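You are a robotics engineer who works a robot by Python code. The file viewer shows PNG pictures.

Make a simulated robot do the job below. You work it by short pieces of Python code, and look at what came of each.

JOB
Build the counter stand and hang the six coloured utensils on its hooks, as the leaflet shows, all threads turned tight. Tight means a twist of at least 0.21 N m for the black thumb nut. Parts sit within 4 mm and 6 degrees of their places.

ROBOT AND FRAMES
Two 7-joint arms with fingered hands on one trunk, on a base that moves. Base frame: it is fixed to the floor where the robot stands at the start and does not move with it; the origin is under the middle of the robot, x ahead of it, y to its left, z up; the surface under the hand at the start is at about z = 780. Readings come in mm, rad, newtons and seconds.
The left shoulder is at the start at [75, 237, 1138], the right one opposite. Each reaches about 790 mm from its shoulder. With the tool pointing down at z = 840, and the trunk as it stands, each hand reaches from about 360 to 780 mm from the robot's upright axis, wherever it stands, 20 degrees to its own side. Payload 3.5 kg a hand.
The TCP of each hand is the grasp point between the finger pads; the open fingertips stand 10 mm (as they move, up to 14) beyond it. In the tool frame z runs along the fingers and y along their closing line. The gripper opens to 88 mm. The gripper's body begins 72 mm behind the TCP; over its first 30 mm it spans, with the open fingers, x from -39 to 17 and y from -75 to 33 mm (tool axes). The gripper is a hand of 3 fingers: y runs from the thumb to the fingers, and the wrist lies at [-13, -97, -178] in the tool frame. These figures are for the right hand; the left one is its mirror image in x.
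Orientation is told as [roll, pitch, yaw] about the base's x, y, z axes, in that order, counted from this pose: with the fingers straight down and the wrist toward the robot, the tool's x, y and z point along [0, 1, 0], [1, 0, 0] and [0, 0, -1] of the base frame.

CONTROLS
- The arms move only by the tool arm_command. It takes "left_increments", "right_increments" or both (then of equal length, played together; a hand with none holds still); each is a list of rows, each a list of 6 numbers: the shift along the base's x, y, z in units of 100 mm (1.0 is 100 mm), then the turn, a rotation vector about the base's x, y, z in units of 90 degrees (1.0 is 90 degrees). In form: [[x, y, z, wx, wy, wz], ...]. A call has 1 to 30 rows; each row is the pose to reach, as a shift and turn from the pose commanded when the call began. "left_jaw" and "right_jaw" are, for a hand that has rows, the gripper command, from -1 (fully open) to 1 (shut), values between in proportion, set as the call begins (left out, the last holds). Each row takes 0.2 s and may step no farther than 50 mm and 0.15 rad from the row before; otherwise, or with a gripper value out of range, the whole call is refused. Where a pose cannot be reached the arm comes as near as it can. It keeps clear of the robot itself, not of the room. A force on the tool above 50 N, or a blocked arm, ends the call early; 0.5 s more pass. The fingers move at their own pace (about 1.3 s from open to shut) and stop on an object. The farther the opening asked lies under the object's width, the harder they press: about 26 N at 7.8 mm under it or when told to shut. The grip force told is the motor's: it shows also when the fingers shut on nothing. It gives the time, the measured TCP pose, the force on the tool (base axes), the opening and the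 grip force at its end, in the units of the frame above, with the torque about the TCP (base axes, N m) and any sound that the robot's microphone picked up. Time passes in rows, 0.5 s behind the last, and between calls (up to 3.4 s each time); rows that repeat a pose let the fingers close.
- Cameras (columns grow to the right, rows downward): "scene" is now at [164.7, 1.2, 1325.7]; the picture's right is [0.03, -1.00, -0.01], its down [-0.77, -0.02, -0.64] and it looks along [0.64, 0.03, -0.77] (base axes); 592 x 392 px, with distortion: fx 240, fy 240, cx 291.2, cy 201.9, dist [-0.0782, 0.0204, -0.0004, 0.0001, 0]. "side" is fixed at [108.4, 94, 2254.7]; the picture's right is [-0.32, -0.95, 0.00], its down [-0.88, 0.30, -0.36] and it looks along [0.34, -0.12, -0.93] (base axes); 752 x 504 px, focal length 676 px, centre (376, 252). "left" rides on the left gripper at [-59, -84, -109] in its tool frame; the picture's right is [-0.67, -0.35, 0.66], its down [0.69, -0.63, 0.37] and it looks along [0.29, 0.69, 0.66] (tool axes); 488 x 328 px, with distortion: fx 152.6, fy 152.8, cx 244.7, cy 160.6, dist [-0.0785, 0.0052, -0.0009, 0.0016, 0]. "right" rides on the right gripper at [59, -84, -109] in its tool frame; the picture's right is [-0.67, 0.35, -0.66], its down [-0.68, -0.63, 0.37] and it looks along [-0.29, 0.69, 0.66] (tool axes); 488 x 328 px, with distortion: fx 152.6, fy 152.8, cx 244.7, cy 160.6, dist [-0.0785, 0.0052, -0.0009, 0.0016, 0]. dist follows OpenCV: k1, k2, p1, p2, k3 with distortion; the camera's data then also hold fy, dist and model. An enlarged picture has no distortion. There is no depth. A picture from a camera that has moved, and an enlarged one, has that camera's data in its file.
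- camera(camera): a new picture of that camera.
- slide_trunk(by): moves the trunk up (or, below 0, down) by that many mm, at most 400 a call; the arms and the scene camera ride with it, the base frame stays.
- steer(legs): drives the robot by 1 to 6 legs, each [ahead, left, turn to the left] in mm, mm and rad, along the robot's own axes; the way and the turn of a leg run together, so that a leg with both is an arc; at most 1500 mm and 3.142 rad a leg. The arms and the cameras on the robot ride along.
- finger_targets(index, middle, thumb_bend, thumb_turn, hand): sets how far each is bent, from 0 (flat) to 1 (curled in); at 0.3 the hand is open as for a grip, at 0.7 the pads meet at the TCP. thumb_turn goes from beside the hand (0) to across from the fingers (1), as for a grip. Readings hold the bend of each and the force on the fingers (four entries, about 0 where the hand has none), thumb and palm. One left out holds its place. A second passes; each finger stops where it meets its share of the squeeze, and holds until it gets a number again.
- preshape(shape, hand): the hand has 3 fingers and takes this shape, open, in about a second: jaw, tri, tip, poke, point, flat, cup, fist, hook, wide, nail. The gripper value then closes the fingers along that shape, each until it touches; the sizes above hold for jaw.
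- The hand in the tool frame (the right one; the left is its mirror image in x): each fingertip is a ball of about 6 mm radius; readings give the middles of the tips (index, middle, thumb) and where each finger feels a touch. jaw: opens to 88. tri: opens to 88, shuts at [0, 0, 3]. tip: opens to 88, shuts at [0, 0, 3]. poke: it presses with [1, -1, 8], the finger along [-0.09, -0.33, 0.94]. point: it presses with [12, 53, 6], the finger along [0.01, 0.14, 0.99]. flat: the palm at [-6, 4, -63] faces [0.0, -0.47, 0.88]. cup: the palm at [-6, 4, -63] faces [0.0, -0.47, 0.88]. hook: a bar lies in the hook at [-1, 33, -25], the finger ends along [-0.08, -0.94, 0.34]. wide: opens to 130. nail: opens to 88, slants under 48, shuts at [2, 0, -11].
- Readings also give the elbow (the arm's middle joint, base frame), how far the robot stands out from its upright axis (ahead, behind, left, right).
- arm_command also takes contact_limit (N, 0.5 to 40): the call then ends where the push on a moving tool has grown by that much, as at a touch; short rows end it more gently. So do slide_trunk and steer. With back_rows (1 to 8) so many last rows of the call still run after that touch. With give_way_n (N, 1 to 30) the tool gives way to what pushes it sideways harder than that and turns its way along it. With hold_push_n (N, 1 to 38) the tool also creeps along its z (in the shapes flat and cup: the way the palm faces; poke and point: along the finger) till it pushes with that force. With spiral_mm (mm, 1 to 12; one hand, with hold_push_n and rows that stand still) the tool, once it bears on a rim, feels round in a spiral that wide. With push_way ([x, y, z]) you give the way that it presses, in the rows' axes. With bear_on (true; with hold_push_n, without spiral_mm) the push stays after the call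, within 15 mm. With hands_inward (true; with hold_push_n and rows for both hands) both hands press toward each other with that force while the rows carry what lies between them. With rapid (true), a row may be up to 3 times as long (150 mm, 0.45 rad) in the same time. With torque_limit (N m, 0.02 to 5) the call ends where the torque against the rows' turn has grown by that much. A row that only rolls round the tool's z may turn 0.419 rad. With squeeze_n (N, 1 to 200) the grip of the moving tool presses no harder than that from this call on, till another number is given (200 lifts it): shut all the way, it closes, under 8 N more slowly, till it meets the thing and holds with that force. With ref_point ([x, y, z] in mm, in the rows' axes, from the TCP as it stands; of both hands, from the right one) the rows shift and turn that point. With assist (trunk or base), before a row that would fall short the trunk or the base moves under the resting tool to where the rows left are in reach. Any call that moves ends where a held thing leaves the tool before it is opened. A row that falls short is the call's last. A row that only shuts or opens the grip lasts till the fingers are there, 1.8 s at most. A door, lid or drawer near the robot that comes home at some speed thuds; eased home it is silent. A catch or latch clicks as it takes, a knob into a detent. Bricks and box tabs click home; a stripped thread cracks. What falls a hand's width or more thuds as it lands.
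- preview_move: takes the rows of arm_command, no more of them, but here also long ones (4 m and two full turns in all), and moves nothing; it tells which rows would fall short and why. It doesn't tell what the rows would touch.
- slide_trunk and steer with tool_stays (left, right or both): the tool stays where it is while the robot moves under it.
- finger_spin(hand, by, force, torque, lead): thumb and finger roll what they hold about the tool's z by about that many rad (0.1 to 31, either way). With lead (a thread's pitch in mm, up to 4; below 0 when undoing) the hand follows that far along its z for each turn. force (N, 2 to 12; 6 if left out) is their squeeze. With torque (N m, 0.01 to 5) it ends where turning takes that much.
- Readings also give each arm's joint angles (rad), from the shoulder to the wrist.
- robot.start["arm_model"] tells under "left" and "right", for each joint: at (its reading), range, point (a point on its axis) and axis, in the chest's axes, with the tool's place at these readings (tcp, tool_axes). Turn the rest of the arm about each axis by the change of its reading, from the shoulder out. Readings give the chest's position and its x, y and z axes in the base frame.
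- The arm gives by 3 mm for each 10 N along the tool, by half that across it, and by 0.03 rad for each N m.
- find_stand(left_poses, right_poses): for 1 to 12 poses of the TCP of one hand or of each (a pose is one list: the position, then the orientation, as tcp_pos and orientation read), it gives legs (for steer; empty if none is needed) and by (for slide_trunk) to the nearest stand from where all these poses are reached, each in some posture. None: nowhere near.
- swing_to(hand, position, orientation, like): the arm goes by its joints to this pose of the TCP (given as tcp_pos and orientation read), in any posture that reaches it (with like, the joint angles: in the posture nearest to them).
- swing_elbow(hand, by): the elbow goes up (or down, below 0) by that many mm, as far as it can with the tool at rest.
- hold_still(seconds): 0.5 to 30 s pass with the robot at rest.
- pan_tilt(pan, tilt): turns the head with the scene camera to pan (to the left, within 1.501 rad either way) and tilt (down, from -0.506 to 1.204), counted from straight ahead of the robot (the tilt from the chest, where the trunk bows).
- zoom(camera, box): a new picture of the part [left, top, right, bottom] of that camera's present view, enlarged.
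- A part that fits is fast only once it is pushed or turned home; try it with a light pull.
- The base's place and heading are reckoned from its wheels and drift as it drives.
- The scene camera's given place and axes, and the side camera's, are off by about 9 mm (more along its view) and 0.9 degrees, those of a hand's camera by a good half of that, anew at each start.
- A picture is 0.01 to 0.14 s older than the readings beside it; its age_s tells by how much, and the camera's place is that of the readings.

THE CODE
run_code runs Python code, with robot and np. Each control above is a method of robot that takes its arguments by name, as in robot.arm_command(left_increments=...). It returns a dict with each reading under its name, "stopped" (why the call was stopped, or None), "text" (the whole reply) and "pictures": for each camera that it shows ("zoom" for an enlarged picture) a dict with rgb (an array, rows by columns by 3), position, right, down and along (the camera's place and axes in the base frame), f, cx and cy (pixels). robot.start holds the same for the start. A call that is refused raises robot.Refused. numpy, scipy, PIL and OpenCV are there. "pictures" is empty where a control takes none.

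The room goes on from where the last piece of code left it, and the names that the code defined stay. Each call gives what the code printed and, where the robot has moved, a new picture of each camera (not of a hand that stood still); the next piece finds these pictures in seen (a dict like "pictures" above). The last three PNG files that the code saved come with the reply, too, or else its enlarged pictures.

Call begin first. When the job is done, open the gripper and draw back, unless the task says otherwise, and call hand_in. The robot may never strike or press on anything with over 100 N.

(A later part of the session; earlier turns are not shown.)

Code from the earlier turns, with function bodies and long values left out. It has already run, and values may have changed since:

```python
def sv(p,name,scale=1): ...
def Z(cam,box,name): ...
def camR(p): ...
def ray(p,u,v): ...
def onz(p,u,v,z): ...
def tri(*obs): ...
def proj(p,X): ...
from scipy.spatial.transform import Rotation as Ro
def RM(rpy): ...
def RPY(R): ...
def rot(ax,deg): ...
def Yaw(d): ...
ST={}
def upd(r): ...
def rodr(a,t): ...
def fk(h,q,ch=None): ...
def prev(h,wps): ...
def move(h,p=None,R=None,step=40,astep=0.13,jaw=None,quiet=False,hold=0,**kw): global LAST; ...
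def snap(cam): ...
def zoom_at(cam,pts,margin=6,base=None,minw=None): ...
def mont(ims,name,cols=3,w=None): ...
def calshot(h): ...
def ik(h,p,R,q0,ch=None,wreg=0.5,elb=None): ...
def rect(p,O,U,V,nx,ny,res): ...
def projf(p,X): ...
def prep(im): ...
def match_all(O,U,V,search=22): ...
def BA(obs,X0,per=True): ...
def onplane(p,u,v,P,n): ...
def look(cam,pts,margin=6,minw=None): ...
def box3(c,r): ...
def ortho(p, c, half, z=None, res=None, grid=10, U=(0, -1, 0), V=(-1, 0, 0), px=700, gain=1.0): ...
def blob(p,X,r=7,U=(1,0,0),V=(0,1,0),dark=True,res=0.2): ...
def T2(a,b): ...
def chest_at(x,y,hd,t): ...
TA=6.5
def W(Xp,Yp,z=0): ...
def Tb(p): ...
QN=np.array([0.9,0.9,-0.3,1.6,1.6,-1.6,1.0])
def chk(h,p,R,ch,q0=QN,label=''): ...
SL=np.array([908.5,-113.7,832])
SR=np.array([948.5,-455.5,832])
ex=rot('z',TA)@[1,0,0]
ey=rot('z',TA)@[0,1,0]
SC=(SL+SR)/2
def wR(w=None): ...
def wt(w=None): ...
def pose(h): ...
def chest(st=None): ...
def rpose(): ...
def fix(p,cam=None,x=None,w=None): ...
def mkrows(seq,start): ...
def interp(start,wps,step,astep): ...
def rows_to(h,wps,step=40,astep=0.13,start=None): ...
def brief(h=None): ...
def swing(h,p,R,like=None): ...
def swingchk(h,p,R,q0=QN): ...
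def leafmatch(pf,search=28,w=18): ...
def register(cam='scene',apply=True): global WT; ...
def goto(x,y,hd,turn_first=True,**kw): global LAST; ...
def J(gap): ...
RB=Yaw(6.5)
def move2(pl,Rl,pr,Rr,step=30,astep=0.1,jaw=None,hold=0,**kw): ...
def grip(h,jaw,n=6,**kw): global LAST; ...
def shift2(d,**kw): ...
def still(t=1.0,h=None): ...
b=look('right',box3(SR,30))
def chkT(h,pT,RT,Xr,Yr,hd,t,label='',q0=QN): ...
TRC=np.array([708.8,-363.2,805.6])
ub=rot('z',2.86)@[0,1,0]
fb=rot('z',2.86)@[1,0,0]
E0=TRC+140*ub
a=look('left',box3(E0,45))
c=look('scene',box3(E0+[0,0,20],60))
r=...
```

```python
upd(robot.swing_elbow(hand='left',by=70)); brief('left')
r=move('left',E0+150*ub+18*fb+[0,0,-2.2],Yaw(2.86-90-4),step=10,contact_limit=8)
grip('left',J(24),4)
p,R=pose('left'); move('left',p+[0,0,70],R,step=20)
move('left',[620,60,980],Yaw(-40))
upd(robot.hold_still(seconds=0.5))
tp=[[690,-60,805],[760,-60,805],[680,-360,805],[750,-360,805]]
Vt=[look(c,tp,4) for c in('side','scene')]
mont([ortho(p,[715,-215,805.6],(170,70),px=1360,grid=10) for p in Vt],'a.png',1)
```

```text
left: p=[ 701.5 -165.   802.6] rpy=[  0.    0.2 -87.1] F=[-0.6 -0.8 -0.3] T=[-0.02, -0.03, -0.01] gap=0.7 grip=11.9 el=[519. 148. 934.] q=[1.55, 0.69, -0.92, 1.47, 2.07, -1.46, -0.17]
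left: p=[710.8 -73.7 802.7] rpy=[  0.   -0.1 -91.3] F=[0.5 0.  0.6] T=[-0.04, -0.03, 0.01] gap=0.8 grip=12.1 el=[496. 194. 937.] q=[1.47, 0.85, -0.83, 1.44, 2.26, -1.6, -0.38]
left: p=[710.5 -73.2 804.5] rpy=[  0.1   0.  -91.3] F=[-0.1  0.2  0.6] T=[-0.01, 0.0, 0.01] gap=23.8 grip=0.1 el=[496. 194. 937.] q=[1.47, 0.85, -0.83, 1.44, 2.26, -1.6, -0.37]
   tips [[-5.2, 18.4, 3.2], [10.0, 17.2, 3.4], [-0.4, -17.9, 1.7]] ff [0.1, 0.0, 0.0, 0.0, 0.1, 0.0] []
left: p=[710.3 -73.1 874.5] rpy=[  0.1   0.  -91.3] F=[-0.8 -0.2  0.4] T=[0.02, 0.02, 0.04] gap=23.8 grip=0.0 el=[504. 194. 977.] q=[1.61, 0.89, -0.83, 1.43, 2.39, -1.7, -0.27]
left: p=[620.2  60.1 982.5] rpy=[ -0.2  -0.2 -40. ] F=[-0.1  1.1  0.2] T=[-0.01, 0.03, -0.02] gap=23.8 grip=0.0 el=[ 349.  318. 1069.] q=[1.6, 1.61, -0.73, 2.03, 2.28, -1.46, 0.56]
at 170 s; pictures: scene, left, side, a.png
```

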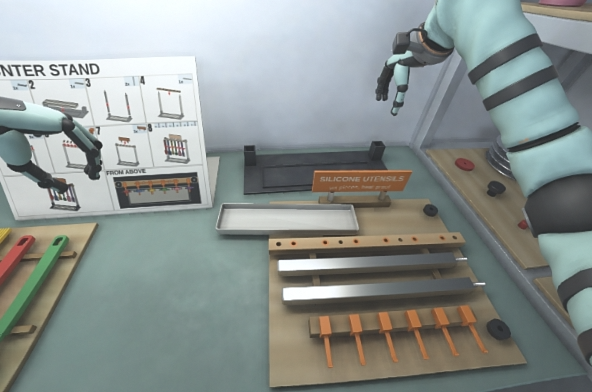

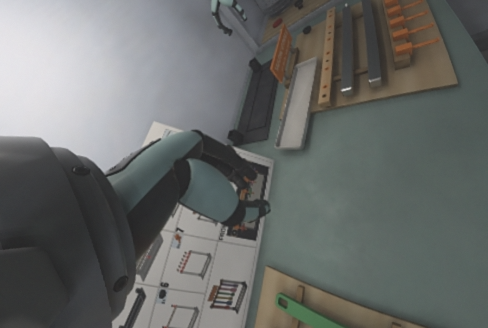

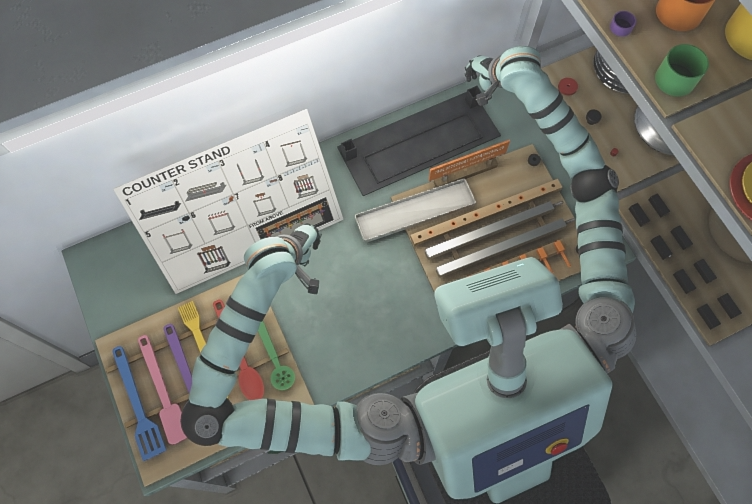

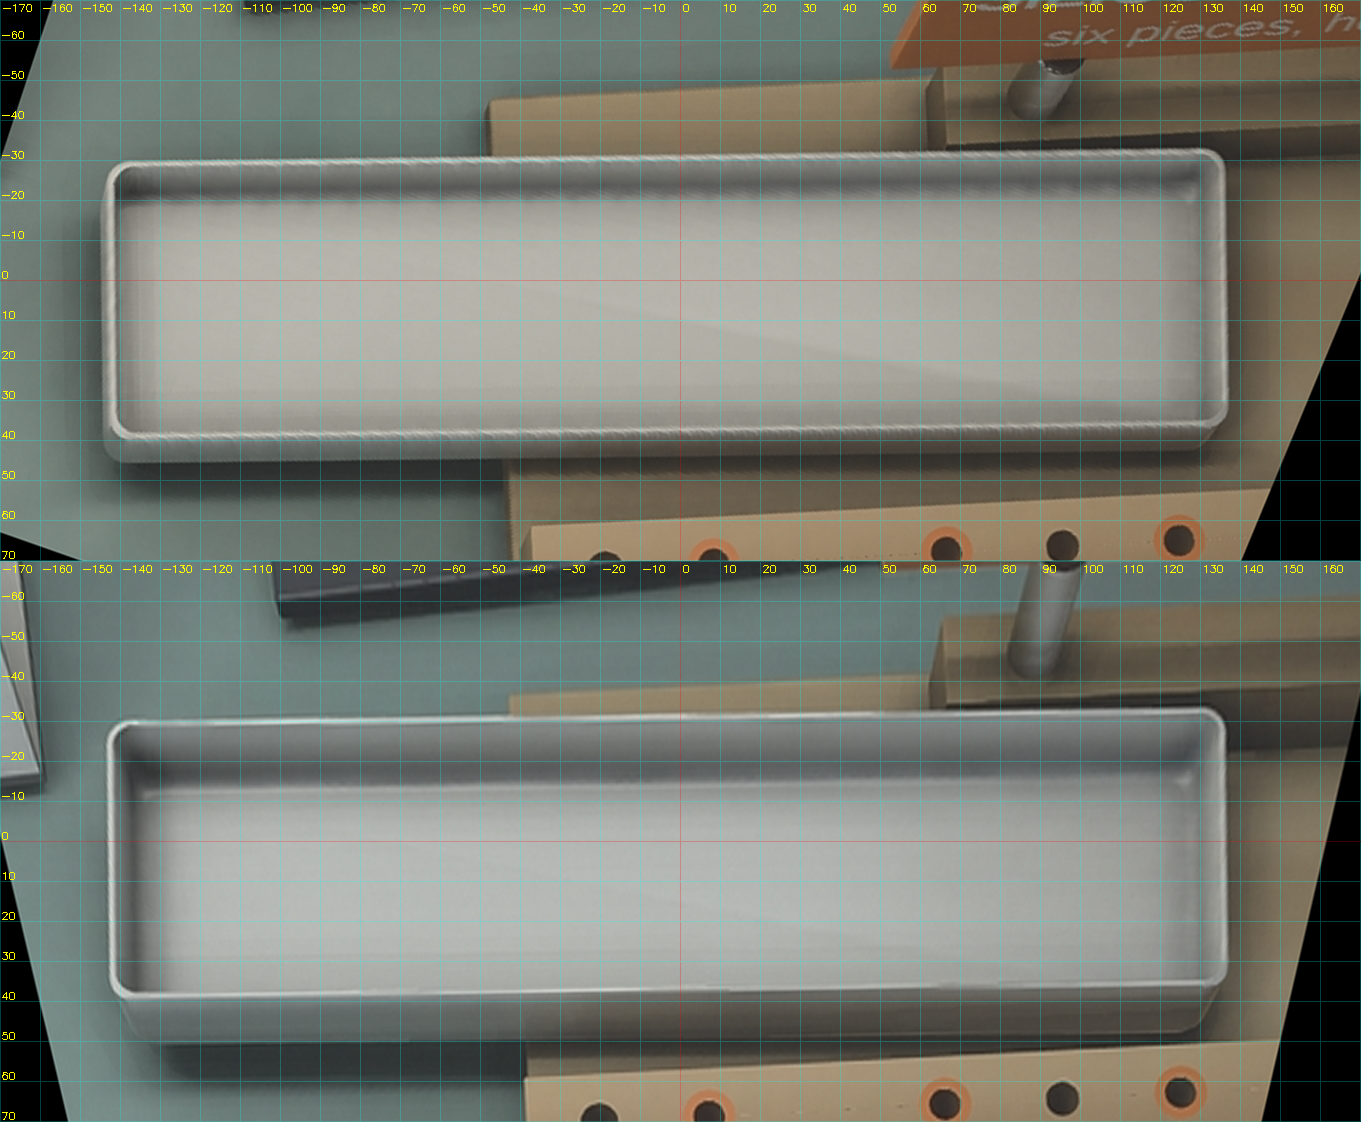

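```python
def elb(h): return wR()@np.array(ST[h+'_elbow'])+wt()
def smove(h,p,R=None,chunk=90,achunk=30,zmin=900,jaw=None,**kw):
    p=np.array(p,float); R=pose(h)[1] if R is None else R
    seq=interp(pose(h),[(p,R)],chunk,np.radians(achunk))
    for (pi,Ri) in seq:
        r=move(h,pi,Ri,quiet=True,jaw=jaw,**kw)
        e=elb(h); eT=Tb(e)
        if r['stopped']: break
        if np.linalg.norm(pose(h)[0]-pi)>12: print('SHORT',pose(h)[0],pi); r=dict(r); r['stopped']='short'; break
        if e[2]<zmin and eT[0]>280:
            upd(robot.swing_elbow(hand=h,by=float(zmin+30-e[2]))); print('elbow raised',e.round(),elb(h).round())
        if Tb(elb(h))[1]<-615: print('ELBOW NEAR SHELF',Tb(elb(h))); r=dict(r); r['stopped']='elbow'; break
    brief(h); return r
def fine(h,p,R=None,tol=0.6,n=3,**kw):
    p=np.array(p,float); R=pose(h)[1] if R is None else R
    for i in range(n):
        P,Q=pose(h)
        if np.linalg.norm(P-p)<tol and Ro.from_matrix(R@Q.T).magnitude()<0.005: break
        r=move(h,p,R,quiet=True,**kw)
        if r['stopped']: break
    brief(h)
upd(robot.slide_trunk(by=55,tool_stays='both'))
TRC=np.array([712,-211.6,805.6])
smove('right',[800,-300,980],Yaw(3),jaw=J(80))
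smove('right',TRC+[0,1,90],Yaw(0.7))
smove('right',TRC+[0,1,25],Yaw(0.7))
upd(robot.hold_still(seconds=0.5)); print(ST['right_fingertips'])
a=look('right',box3(TRC,55)); mont([a,ortho(a,TRC,60,px=480)],'a.png',2)
```

```text
right: p=[ 797.3 -299.2  981.1] rpy=[ 0.1 -0.2  3.3] F=[ 0.8 -0.2  0.4] T=[-0.01, 0.01, -0.01] gap=80.9 grip=0.1 el=[ 535. -519. 1030.] q=[1.5, 0.74, -0.64, 1.48, 1.49, -2.0, 1.45]
right: p=[ 713.3 -208.8  896.2] rpy=[-0.2  0.3  0.4] F=[-0.1  0.2  0.2] T=[-0.04, -0.03, -0.03] gap=80.9 grip=0.1 el=[ 535. -481.  990.] q=[1.42, 0.61, -0.85, 1.75, 1.44, -2.15, 1.95]
right: p=[ 710.3 -211.7  830.6] rpy=[0.2 0.2 0.6] F=[-0.2  0.2  0. ] T=[-0.02, 0.0, 0.02] gap=80.9 grip=0.1 el=[ 520. -493.  949.] q=[1.29, 0.59, -0.9, 1.75, 1.23, -2.0, 1.89]
[[4.5, 45.3, 4.2], [-9.0, 46.4, 5.2], [0.2, -46.5, 2.0]]
at 178 s; pictures: scene, right, side, a.png
```

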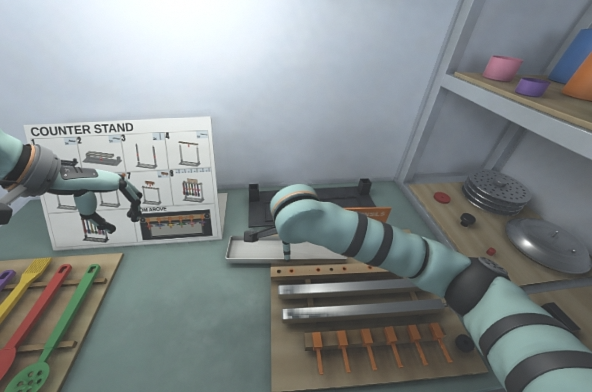

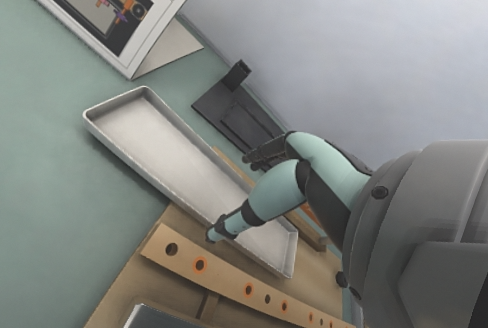

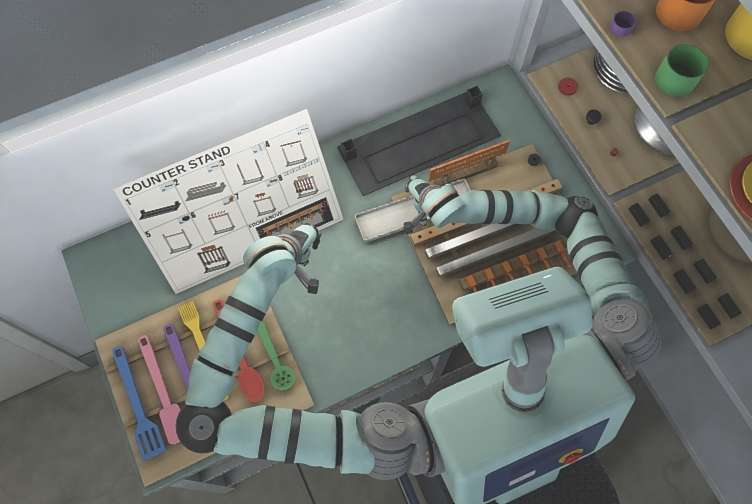

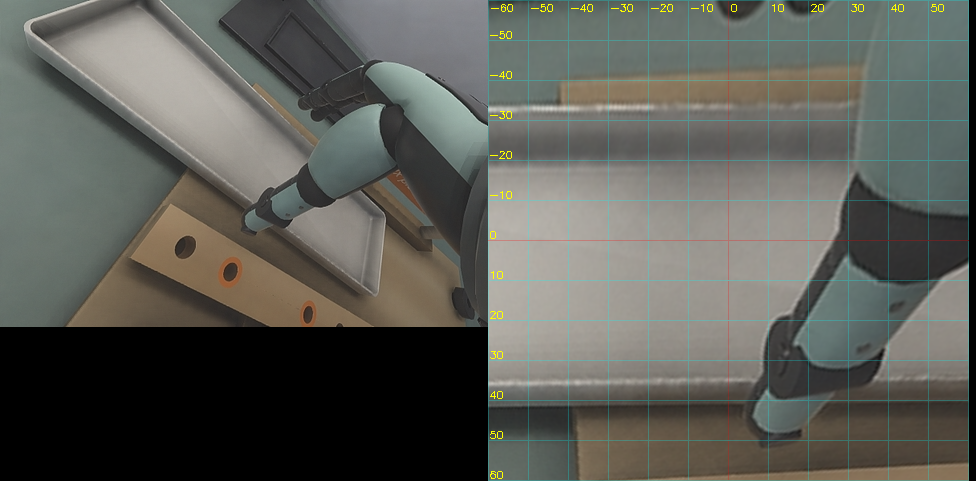

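```python
r=move('right',[711.3,-210.5,802.5],Yaw(0.7),step=8,contact_limit=4)
if not r['stopped']:
    grip('right',1.0,6,squeeze_n=14)
    p,R=pose('right'); G0=(p.copy(),R.copy())
    move('right',p+[-2,0,25],R,step=8,contact_limit=8)
    still(0.5,'right')
    a=look('scene',[[690,-60,805],[760,-60,860],[680,-360,805],[750,-360,860]]); sv(a,'a.png',1.5)
```

```text
right: p=[ 712.2 -210.9  802. ] rpy=[0.2 0.  1.1] F=[0.3 0.3 0.5] T=[0.01, 0.01, -0.01] gap=80.9 grip=0.1 el=[ 512. -492.  936.] q=[1.25, 0.57, -0.93, 1.72, 1.14, -1.91, 1.84]
right: p=[ 712.1 -210.5  802.7] rpy=[0.2 0.1 1. ] F=[ 0.9 -0.4  2.8] T=[0.05, -0.13, -0.01] gap=72.6 grip=14.2 el=[ 512. -493.  933.] q=[1.25, 0.58, -0.93, 1.72, 1.14, -1.91, 1.84]
   tips [[4.3, 41.3, 4.6], [-8.8, 37.0, 2.9], [-1.0, -40.2, 3.1]] ff [9.4, 5.2, 0.0, 0.1, 12.3, 0.0] [('right_touch', [[5.3, 34.3, -4.6], [-8.3, 34.2, 3.2], [0.1, -36.4, -0.5]])]
right: p=[ 709.1 -210.1  826.6] rpy=[-0.3  0.1  1. ] F=[-0.2 -0.8 -0.5] T=[0.0, -0.02, 0.0] gap=71.9 grip=13.7 el=[ 520. -489.  947.] q=[1.29, 0.58, -0.9, 1.75, 1.22, -1.99, 1.88]
right meanF [-0.21, 0.04, -0.86] F [-0.2, -0.8, -0.6] T [-0.01, 0.01, 0.02] ff [8.0, 4.8, 0.1, 0.0, 12.9, 0.1] touch [[5.4, 32.9, -3.8], [-8.9, 32.9, 3.3], [-0.1, -36.7, 0.4]]
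at 183 s; pictures: scene, right, side, a.png
```

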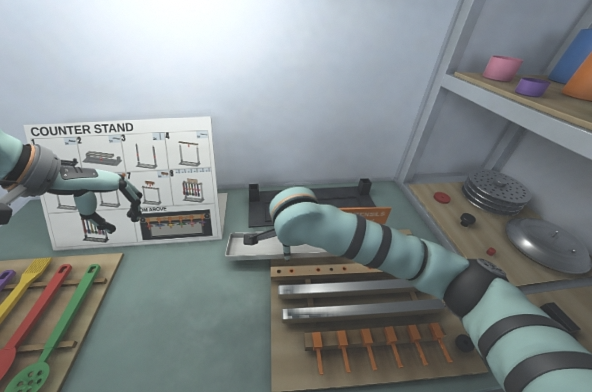

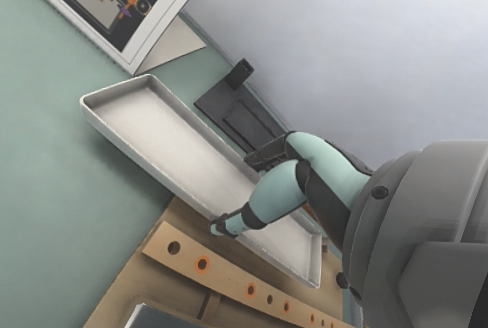

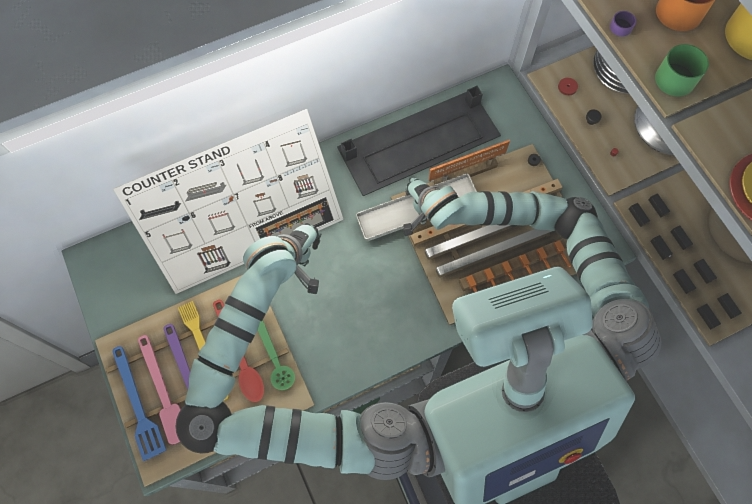

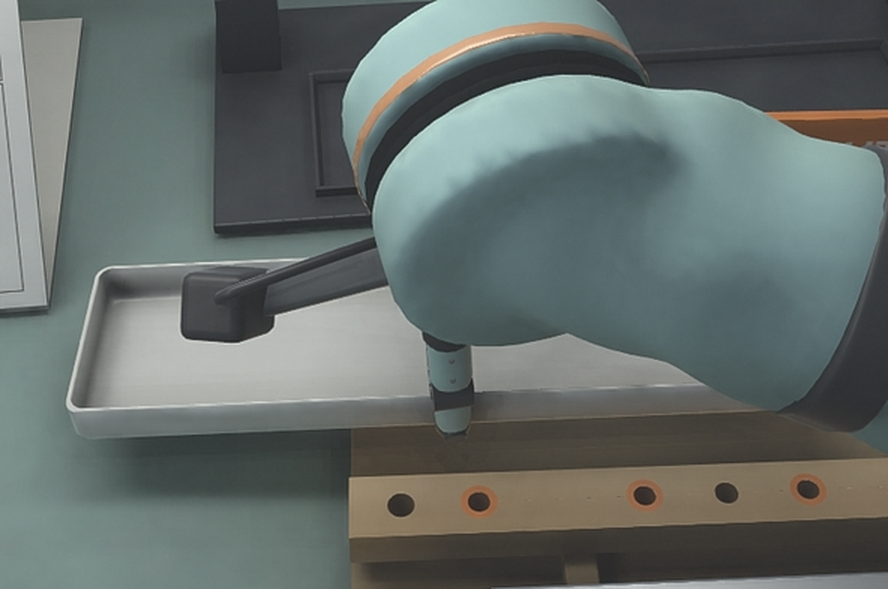

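```python
smove('right',[700,-215,935],Yaw(1))
RC=np.array([SC[0],SC[1],786])-62.3*ex
smove('right',[780,-280,935],Yaw(6.5))
smove('right',RC+[0,0,149],Yaw(6.5))
smove('right',RC+[0,0,50],Yaw(6.5),contact_limit=4)
upd(robot.hold_still(seconds=0.5))
p,R=pose('right'); zr=p[2]+3
tp=[RC+s1*150*ey+s2*45*ex+[0,0,dz] for s1 in(-1,1) for s2 in(-1,1) for dz in(0,50)]
Vt=[look(c,tp,4) for c in('side','scene','right')]
mont([ortho(q,[RC[0],RC[1],zr],(170,55),px=1360,grid=10,U=-ey,V=-ex,gain=1.3) for q in Vt],'a.png',1)
mont(Vt,'b.png',2)
```

```text
right: p=[ 702.4 -218.2  935.3] rpy=[-0.3 -0.1  0.9] F=[ 0.1 -1.1 -0.6] T=[-0.03, 0.03, 0.0] gap=72.4 grip=13.9 el=[ 538. -491. 1015.] q=[1.49, 0.66, -0.82, 1.81, 1.59, -2.24, 2.02]
right: p=[ 780.2 -281.   935. ] rpy=[-0.2  0.1  6.4] F=[-0.2 -0.8 -0.4] T=[-0.02, 0.03, 0.0] gap=71.8 grip=14.2 el=[ 527. -519.  998.] q=[1.4, 0.71, -0.65, 1.57, 1.41, -1.96, 1.45]
right: p=[ 867.1 -288.   934. ] rpy=[0.2 0.2 6.6] F=[ 0.3  0.1 -1.4] T=[0.0, 0.03, 0.02] gap=71.7 grip=13.7 el=[ 543. -469. 1025.] q=[1.53, 0.58, -0.63, 1.06, 1.25, -1.67, 1.06]
right: p=[ 865.5 -292.3  834.9] rpy=[-0.2 -0.1  6.5] F=[ 0.3  0.  -1. ] T=[0.01, 0.01, -0.02] gap=74.5 grip=14.0 el=[ 531. -474.  972.] q=[1.37, 0.55, -0.68, 1.06, 1.09, -1.46, 1.01]
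at 194 s; pictures: scene, right, side, a.png, b.png
```

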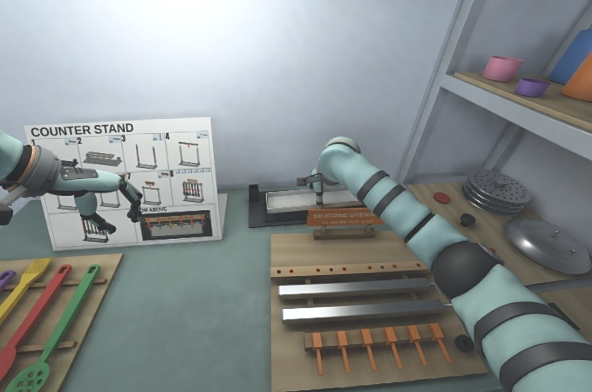

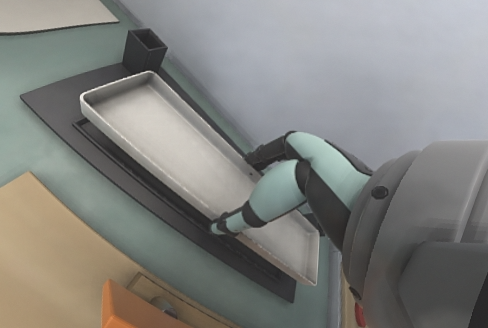

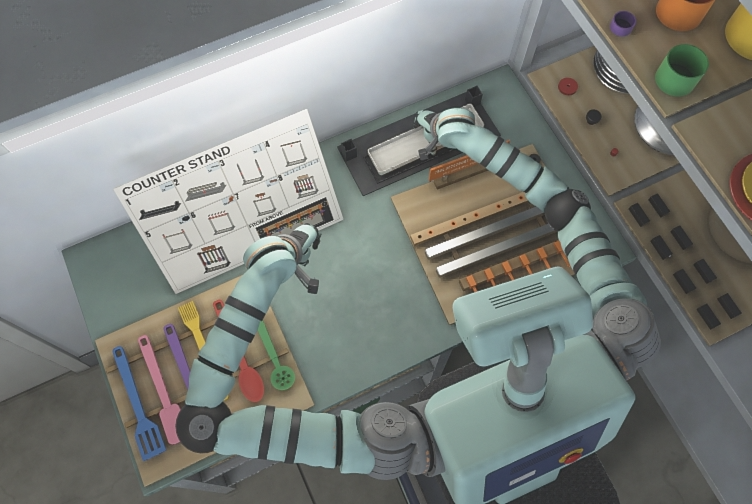

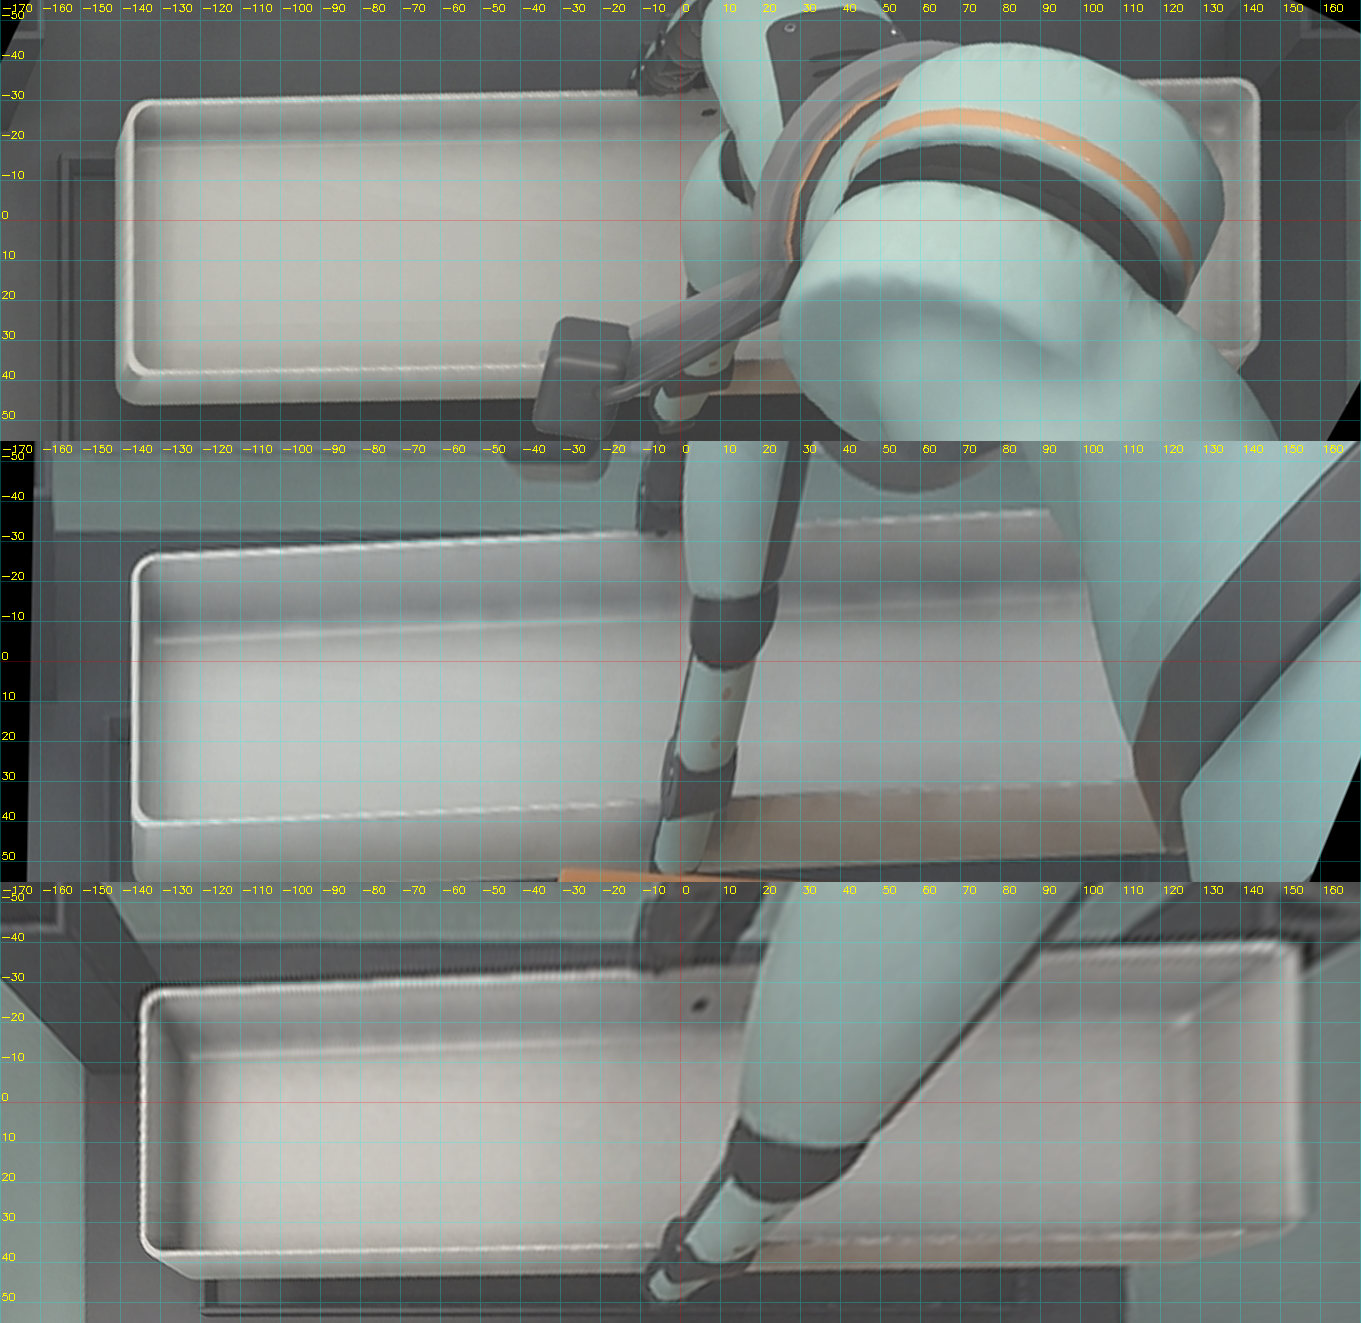

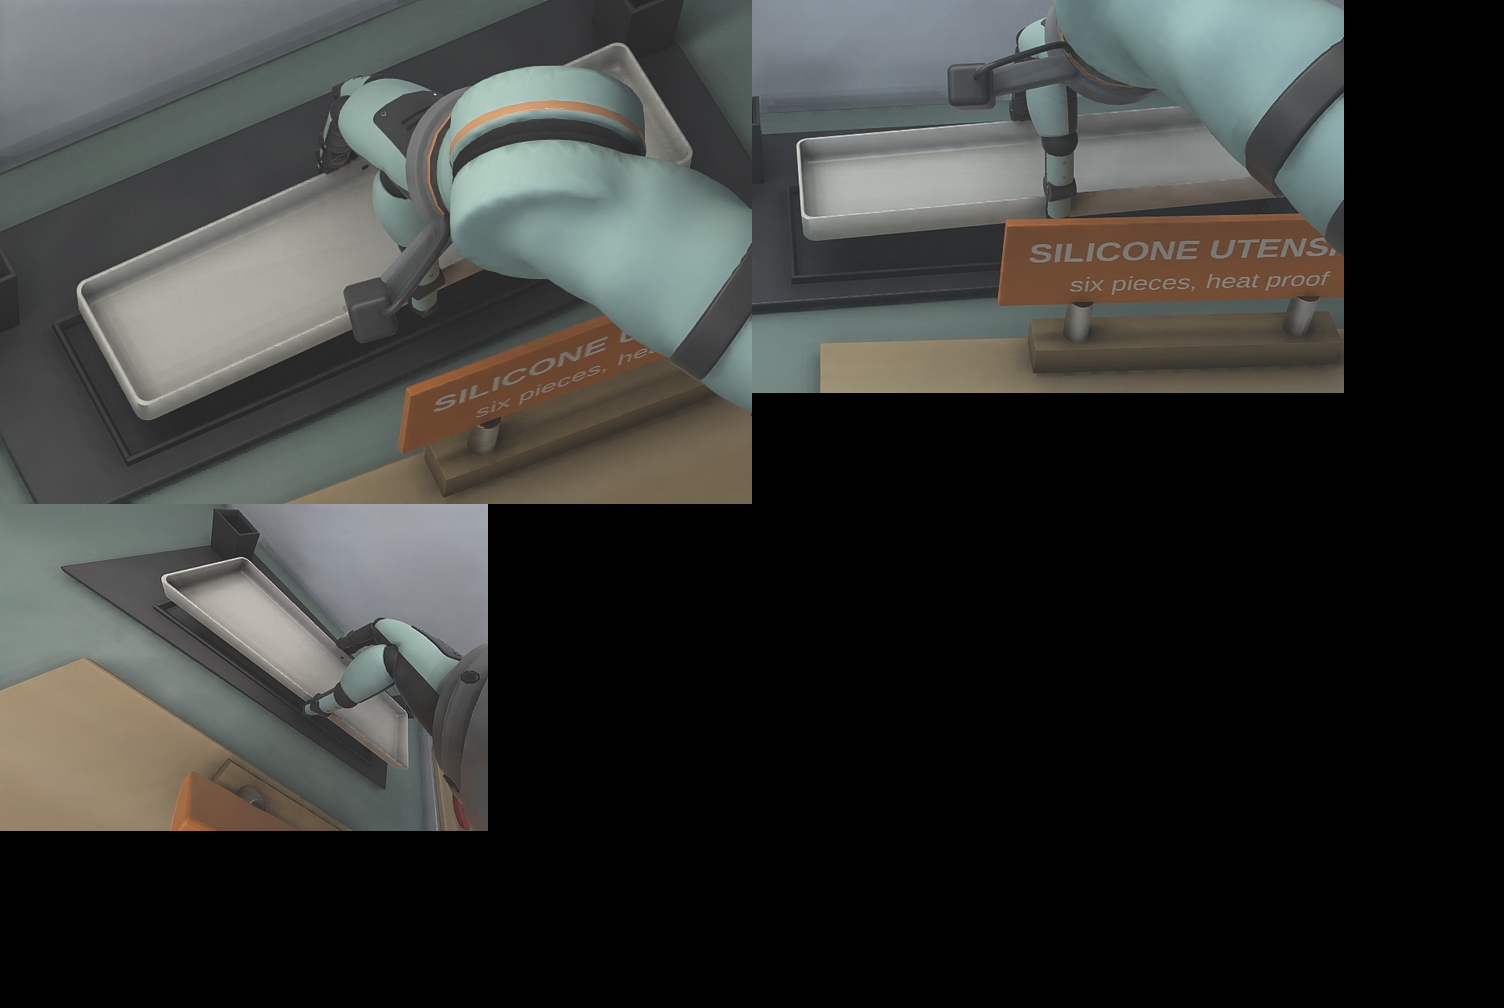

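```python
Rt=rot(ex,1.6)@pose('right')[1]
tgt=RC+1*ex+1.5*ey
move('right',tgt+[0,0,26],Rt,step=8,contact_limit=3)
fine('right',tgt+[0,0,26],Rt,contact_limit=3)
upd(robot.hold_still(seconds=0.5))
cl=RC+140*ey
Vt=[look(c,box3(cl+[0,0,12],[30,45,15])+0,2) for c in('side','scene','right')]
Vt=[look(c,[cl+s1*25*ey+s2*50*ex+[0,0,dz] for s1 in(-1,1) for s2 in(-1,1) for dz in(0,30)],2) for c in('side','scene','right')]
zr=pose('right')[0][2]+3
mont([ortho(q,[cl[0],cl[1],zz],(25,50),px=330,grid=5,U=-ey,V=-ex,gain=1.6) for zz in (790,zr) for q in Vt],'a.png',6)
```

```text
right: p=[ 868.  -290.6  812.7] rpy=[ 1.2 -0.1  6.5] F=[0.6 0.2 0.3] T=[0.03, 0.0, 0.01] gap=74.9 grip=14.3 el=[ 528. -473.  965.] q=[1.35, 0.53, -0.68, 1.03, 1.07, -1.38, 0.98]
right: p=[ 866.4 -290.8  811.8] rpy=[ 1.  -0.3  6.4] F=[-0.2  1.  -0.6] T=[0.05, 0.0, 0.0] gap=73.2 grip=14.3 el=[ 527. -475.  963.] q=[1.34, 0.53, -0.69, 1.04, 1.06, -1.38, 0.99]
at 198 s; pictures: scene, right, side, a.png
```

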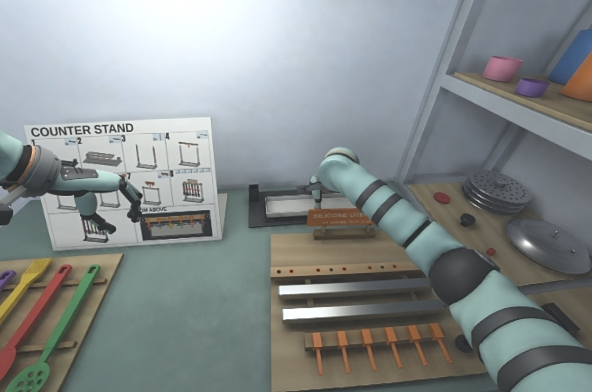

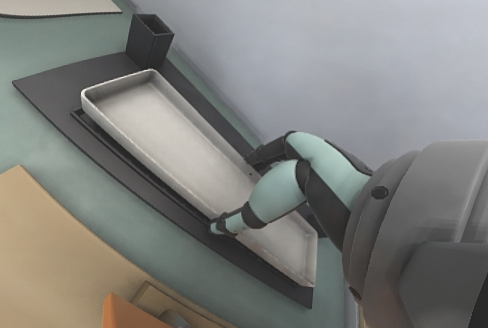

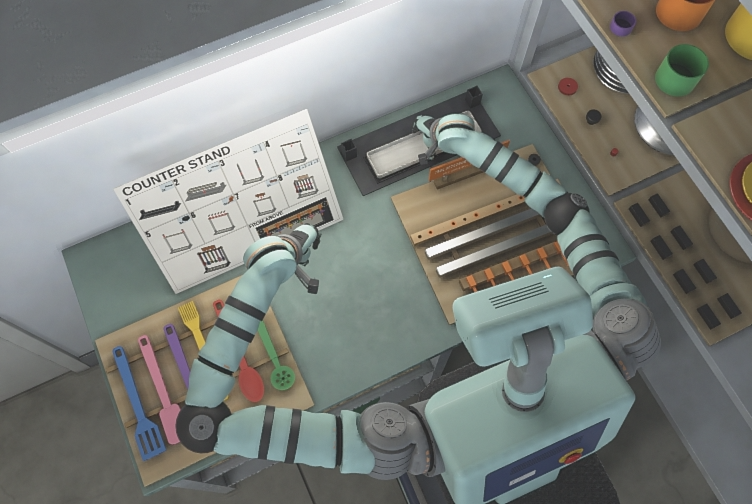

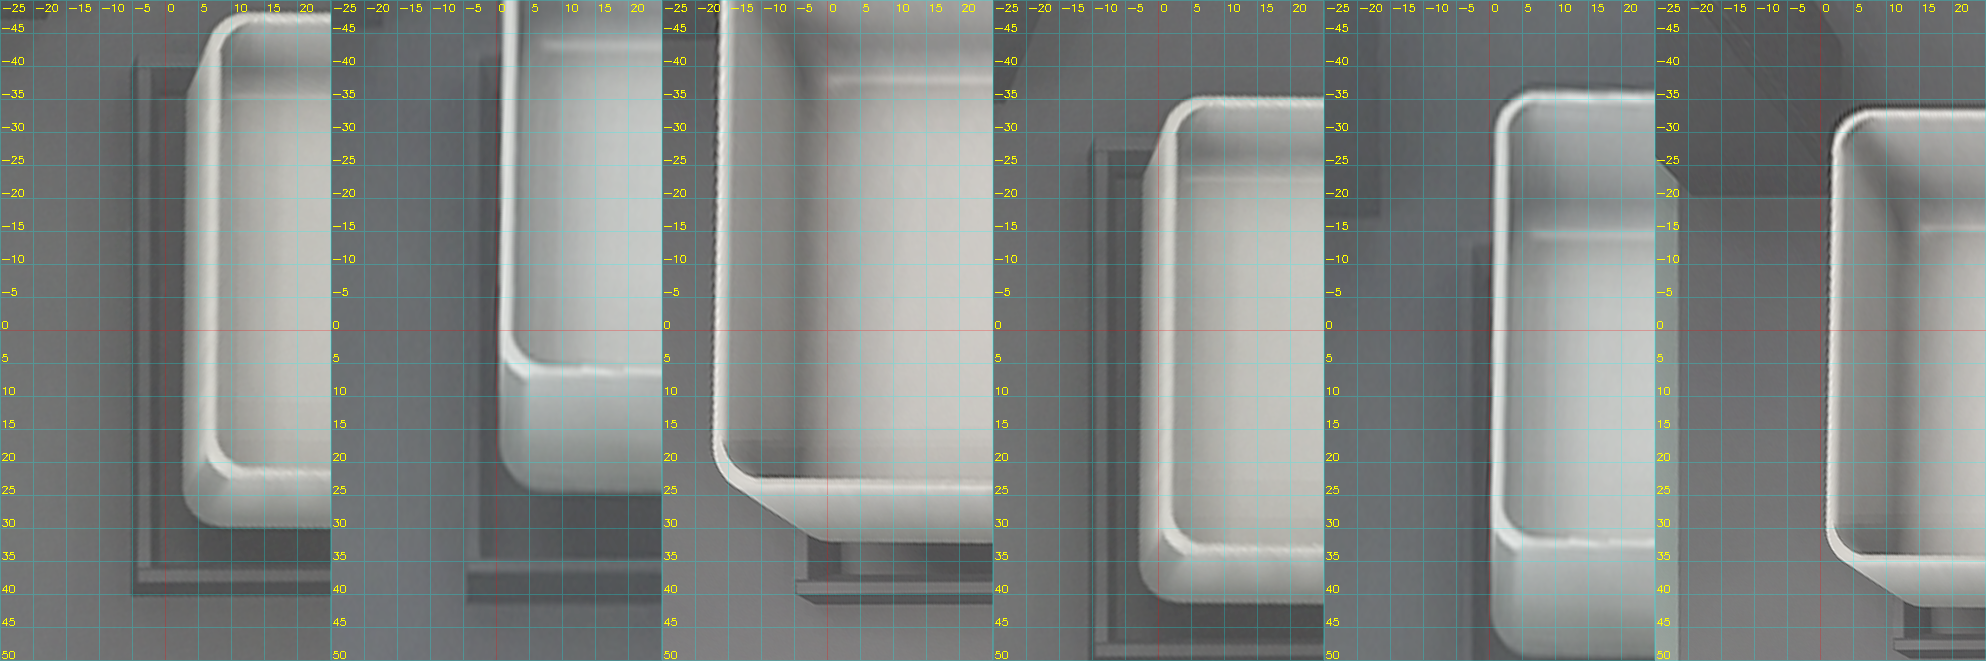

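```python
p,R=pose('right')
r=move('right',p+[0,0,-11],R,step=2,contact_limit=2.5)
still(0.5,'right')
if pose('right')[0][2]<805:
    grip('right',J(84),4)
    p,R=pose('right'); move('right',p+[0,0,40],R,step=10,contact_limit=4)
    smove('right',[800,-330,985],Yaw(6.5))
    upd(robot.hold_still(seconds=0.5))
    Vt=[look(c,tp,4) for c in('side','scene','right')]
    mont([ortho(q,[RC[0],RC[1],805.6],(170,55),px=1360,grid=10,U=-ey,V=-ex,gain=1.5) for q in Vt],'a.png',1)
```

```text
right: p=[ 865.8 -289.9  805.3] rpy=[ 1.  -0.2  6.4] F=[-0.5  1.   1.8] T=[-0.01, 0.07, -0.01] gap=72.8 grip=14.4 el=[ 527. -474.  957.] q=[1.33, 0.53, -0.69, 1.03, 1.05, -1.37, 0.98]
STOPPED: stopped in row 6 (right hand): the force on the tool changed by as much as was asked; the commanded pose now lies on the row's line, as far along as the tool got
right meanF [-0.03, 0.15, 2.47] F [-0.5, 1.3, 2.9] T [0.01, 0.09, -0.02] ff [4.5, 5.4, 0.1, 0.0, 10.1, 0.0] touch [[6.1, 34.5, -3.9], [-8.8, 34.6, 4.8], [-0.1, -35.4, 0.6]]
at 200 s; pictures: scene, right, side
```

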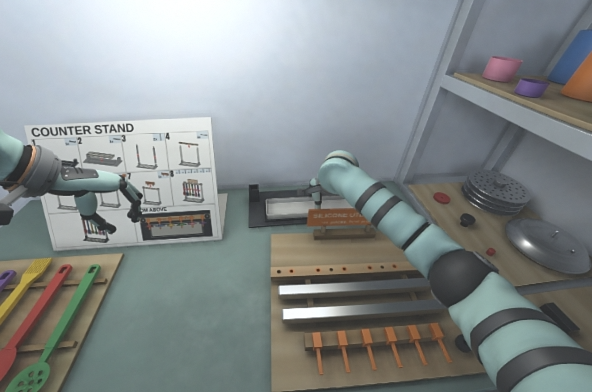

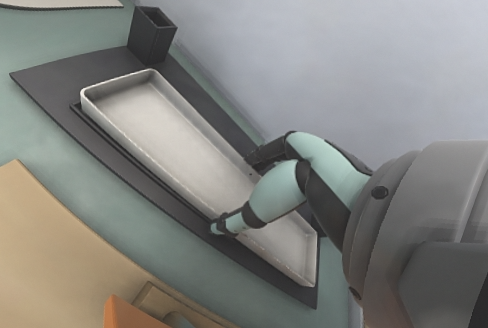

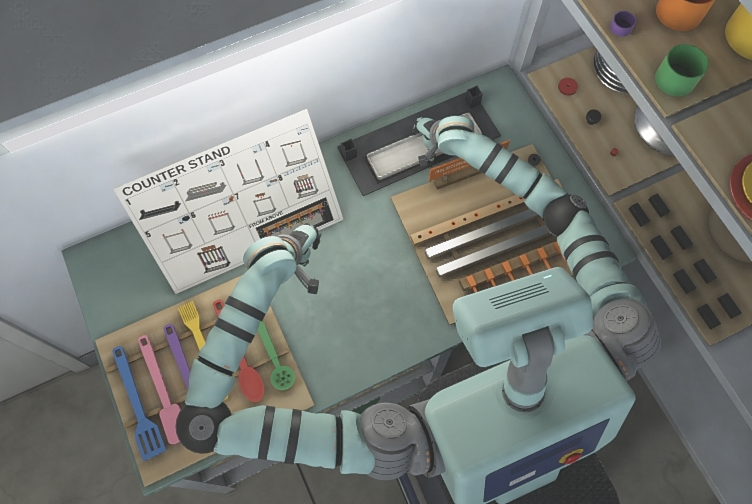

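```python
a=look('right',box3(RC+130*ey-35*ex+[0,0,8],18),2); b=look('right',box3(RC-120*ey-35*ex+[0,0,8],25),2); c=look('scene',box3(RC+130*ey-30*ex+[0,0,8],30),2); d=look('side',box3(RC+130*ey+[0,0,8],40),2)
mont([ (255*(x['rgb']/255.)**0.65) for x in (a,b,c,d)],'a.png',2,700)
```

```text
at 200 s; pictures: a.png
```

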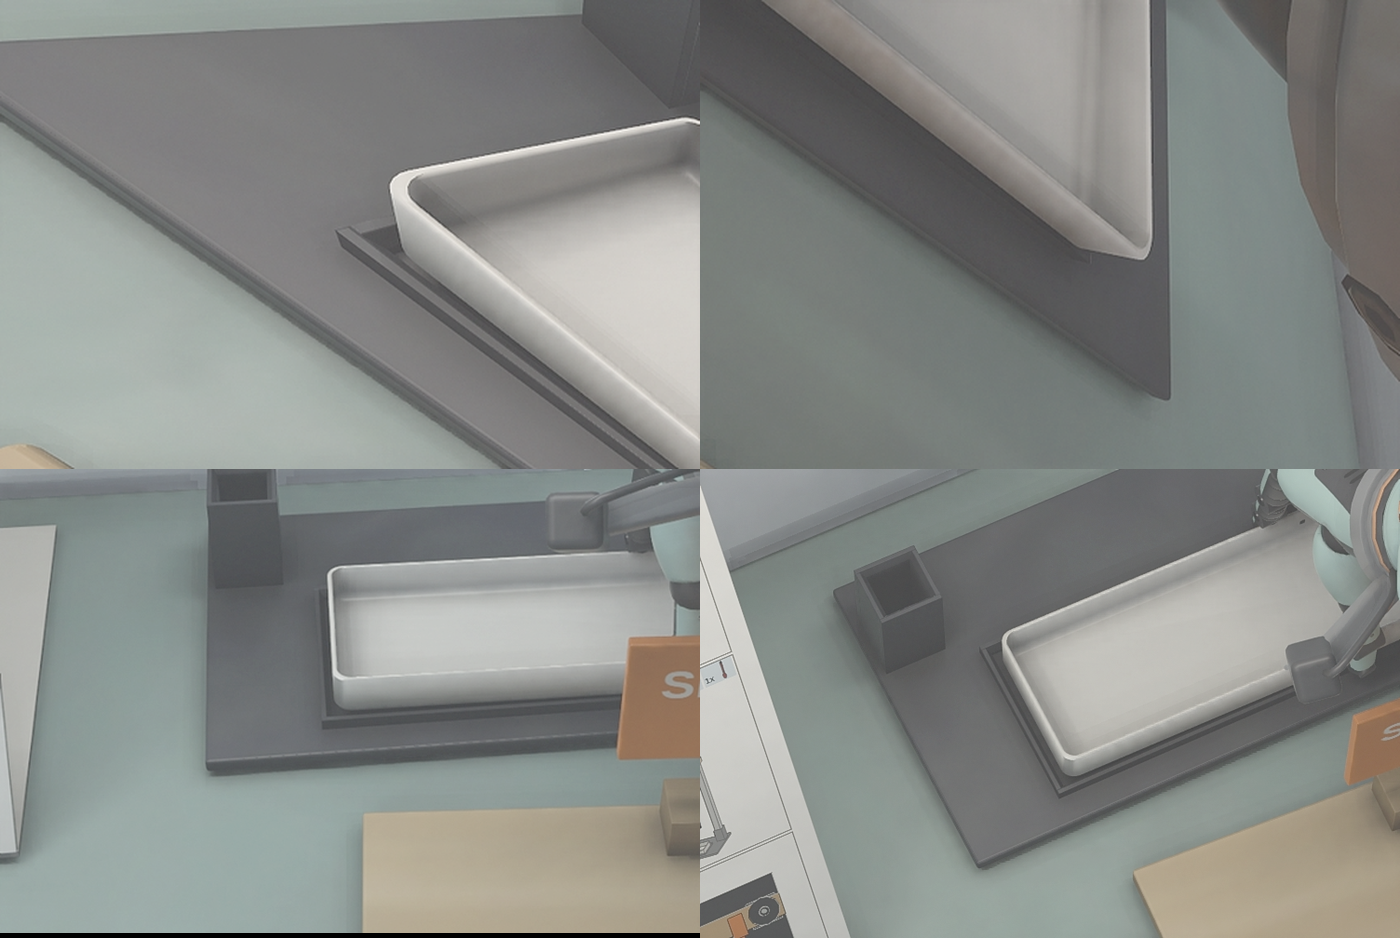

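```python
cr=RC-140*ey
Vt=[look(c,[cr+s1*25*ey+s2*50*ex+[0,0,dz] for s1 in(-1,1) for s2 in(-1,1) for dz in(0,30)],2) for c in('side','right')]
Vl=[look(c,[cl+s1*25*ey+s2*50*ex+[0,0,dz] for s1 in(-1,1) for s2 in(-1,1) for dz in(0,30)],2) for c in('side','right')]
mont([ortho(q,[cr[0],cr[1],zz],(25,50),px=330,grid=5,U=-ey,V=-ex,gain=1.8) for zz in (790.5,809) for q in Vt]+[ortho(q,[cl[0],cl[1],809],(25,50),px=330,grid=5,U=-ey,V=-ex,gain=1.8) for q in Vl],'a.png',6)
```

```text
at 200 s; pictures: a.png
```

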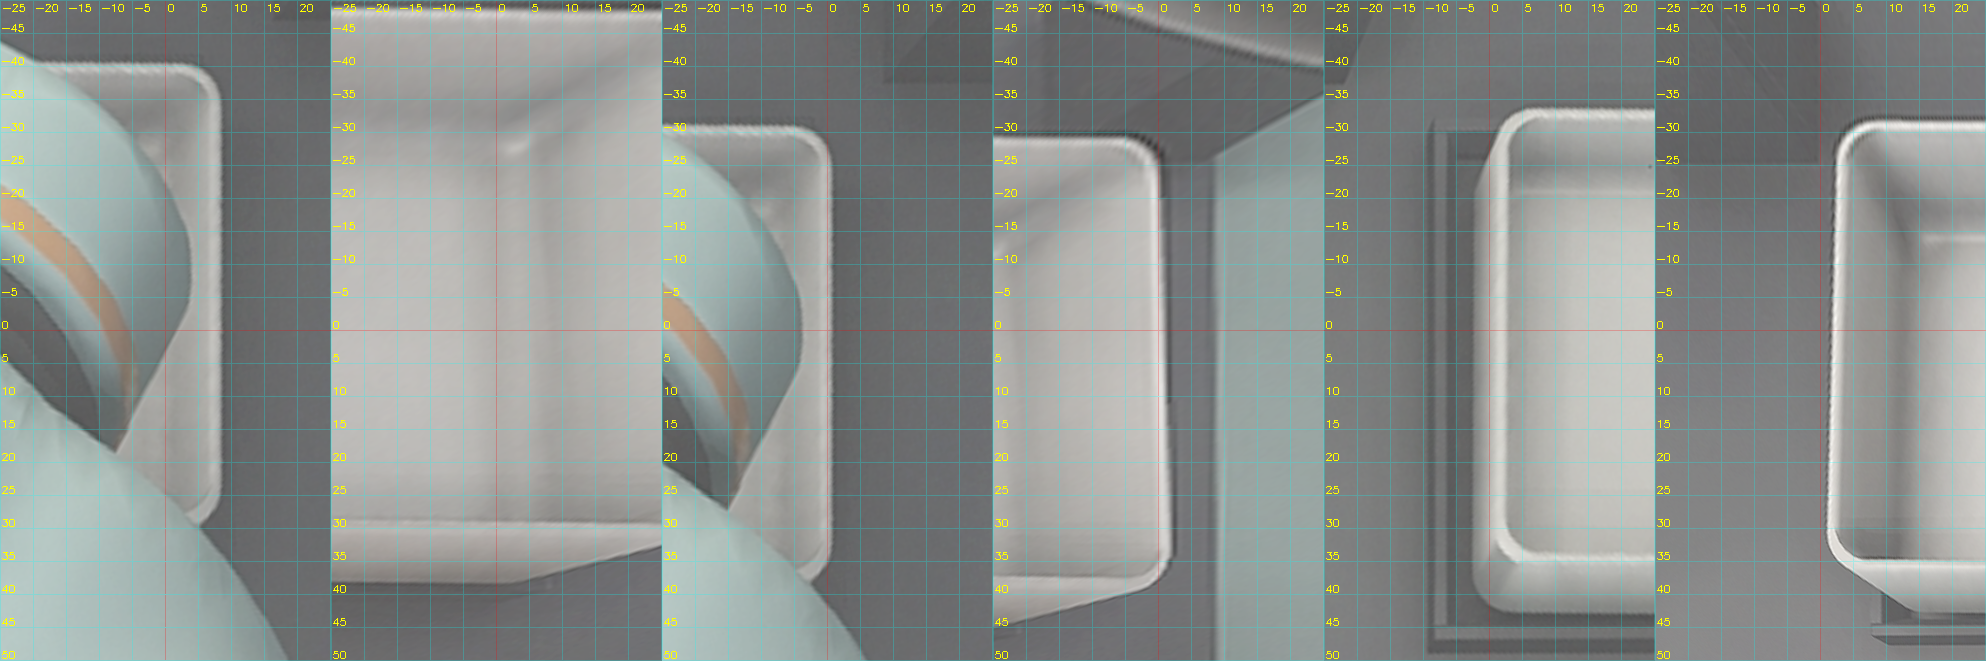

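```python
p,R=pose('right')
R2=rot('z',0.6)@R
move('right',p+[0,0,3],R,step=2)
fine('right',p+2.5*ex+[0,0,3],R2,tol=0.5)
p,R=pose('right')
r=move('right',p+[0,0,-9],R,step=1.5,contact_limit=3)
still(0.5,'right')
```

```text
right: p=[ 866.6 -289.9  806.6] rpy=[ 1.  -0.3  6.4] F=[-1.3 -0.1 -1.2] T=[0.03, -0.02, -0.01] gap=74.2 grip=13.3 el=[ 528. -473.  959.] q=[1.33, 0.53, -0.69, 1.04, 1.05, -1.37, 0.99]
right: p=[ 867.4 -289.3  807.6] rpy=[ 1.4 -0.2  6.8] F=[-0.7 -0.3 -0.9] T=[0.01, 0.03, 0.01] gap=74.2 grip=14.4 el=[ 528. -471.  959.] q=[1.34, 0.52, -0.68, 1.02, 1.06, -1.36, 0.96]
right: p=[ 868.2 -289.6  803.3] rpy=[ 1.3 -0.3  6.8] F=[ 1.4 -0.8  0.3] T=[0.0, -0.02, -0.01] gap=72.3 grip=14.2 el=[ 522. -470.  959.] q=[1.33, 0.52, -0.68, 1.01, 1.04, -1.35, 0.96]
STOPPED: stopped in row 6 (right hand): the force on the tool changed by as much as was asked; the commanded pose now lies on the row's line, as far along as the tool got
right meanF [0.21, -0.19, 0.33] F [0.2, -1.2, 0.1] T [0.0, -0.03, 0.03] ff [4.6, 6.5, 0.0, 0.0, 10.4, 0.1] touch [[4.8, 35.2, -3.3], [-9.7, 35.1, 4.8], [-0.2, -35.9, 1.1]]
at 204 s; pictures: scene, side
```

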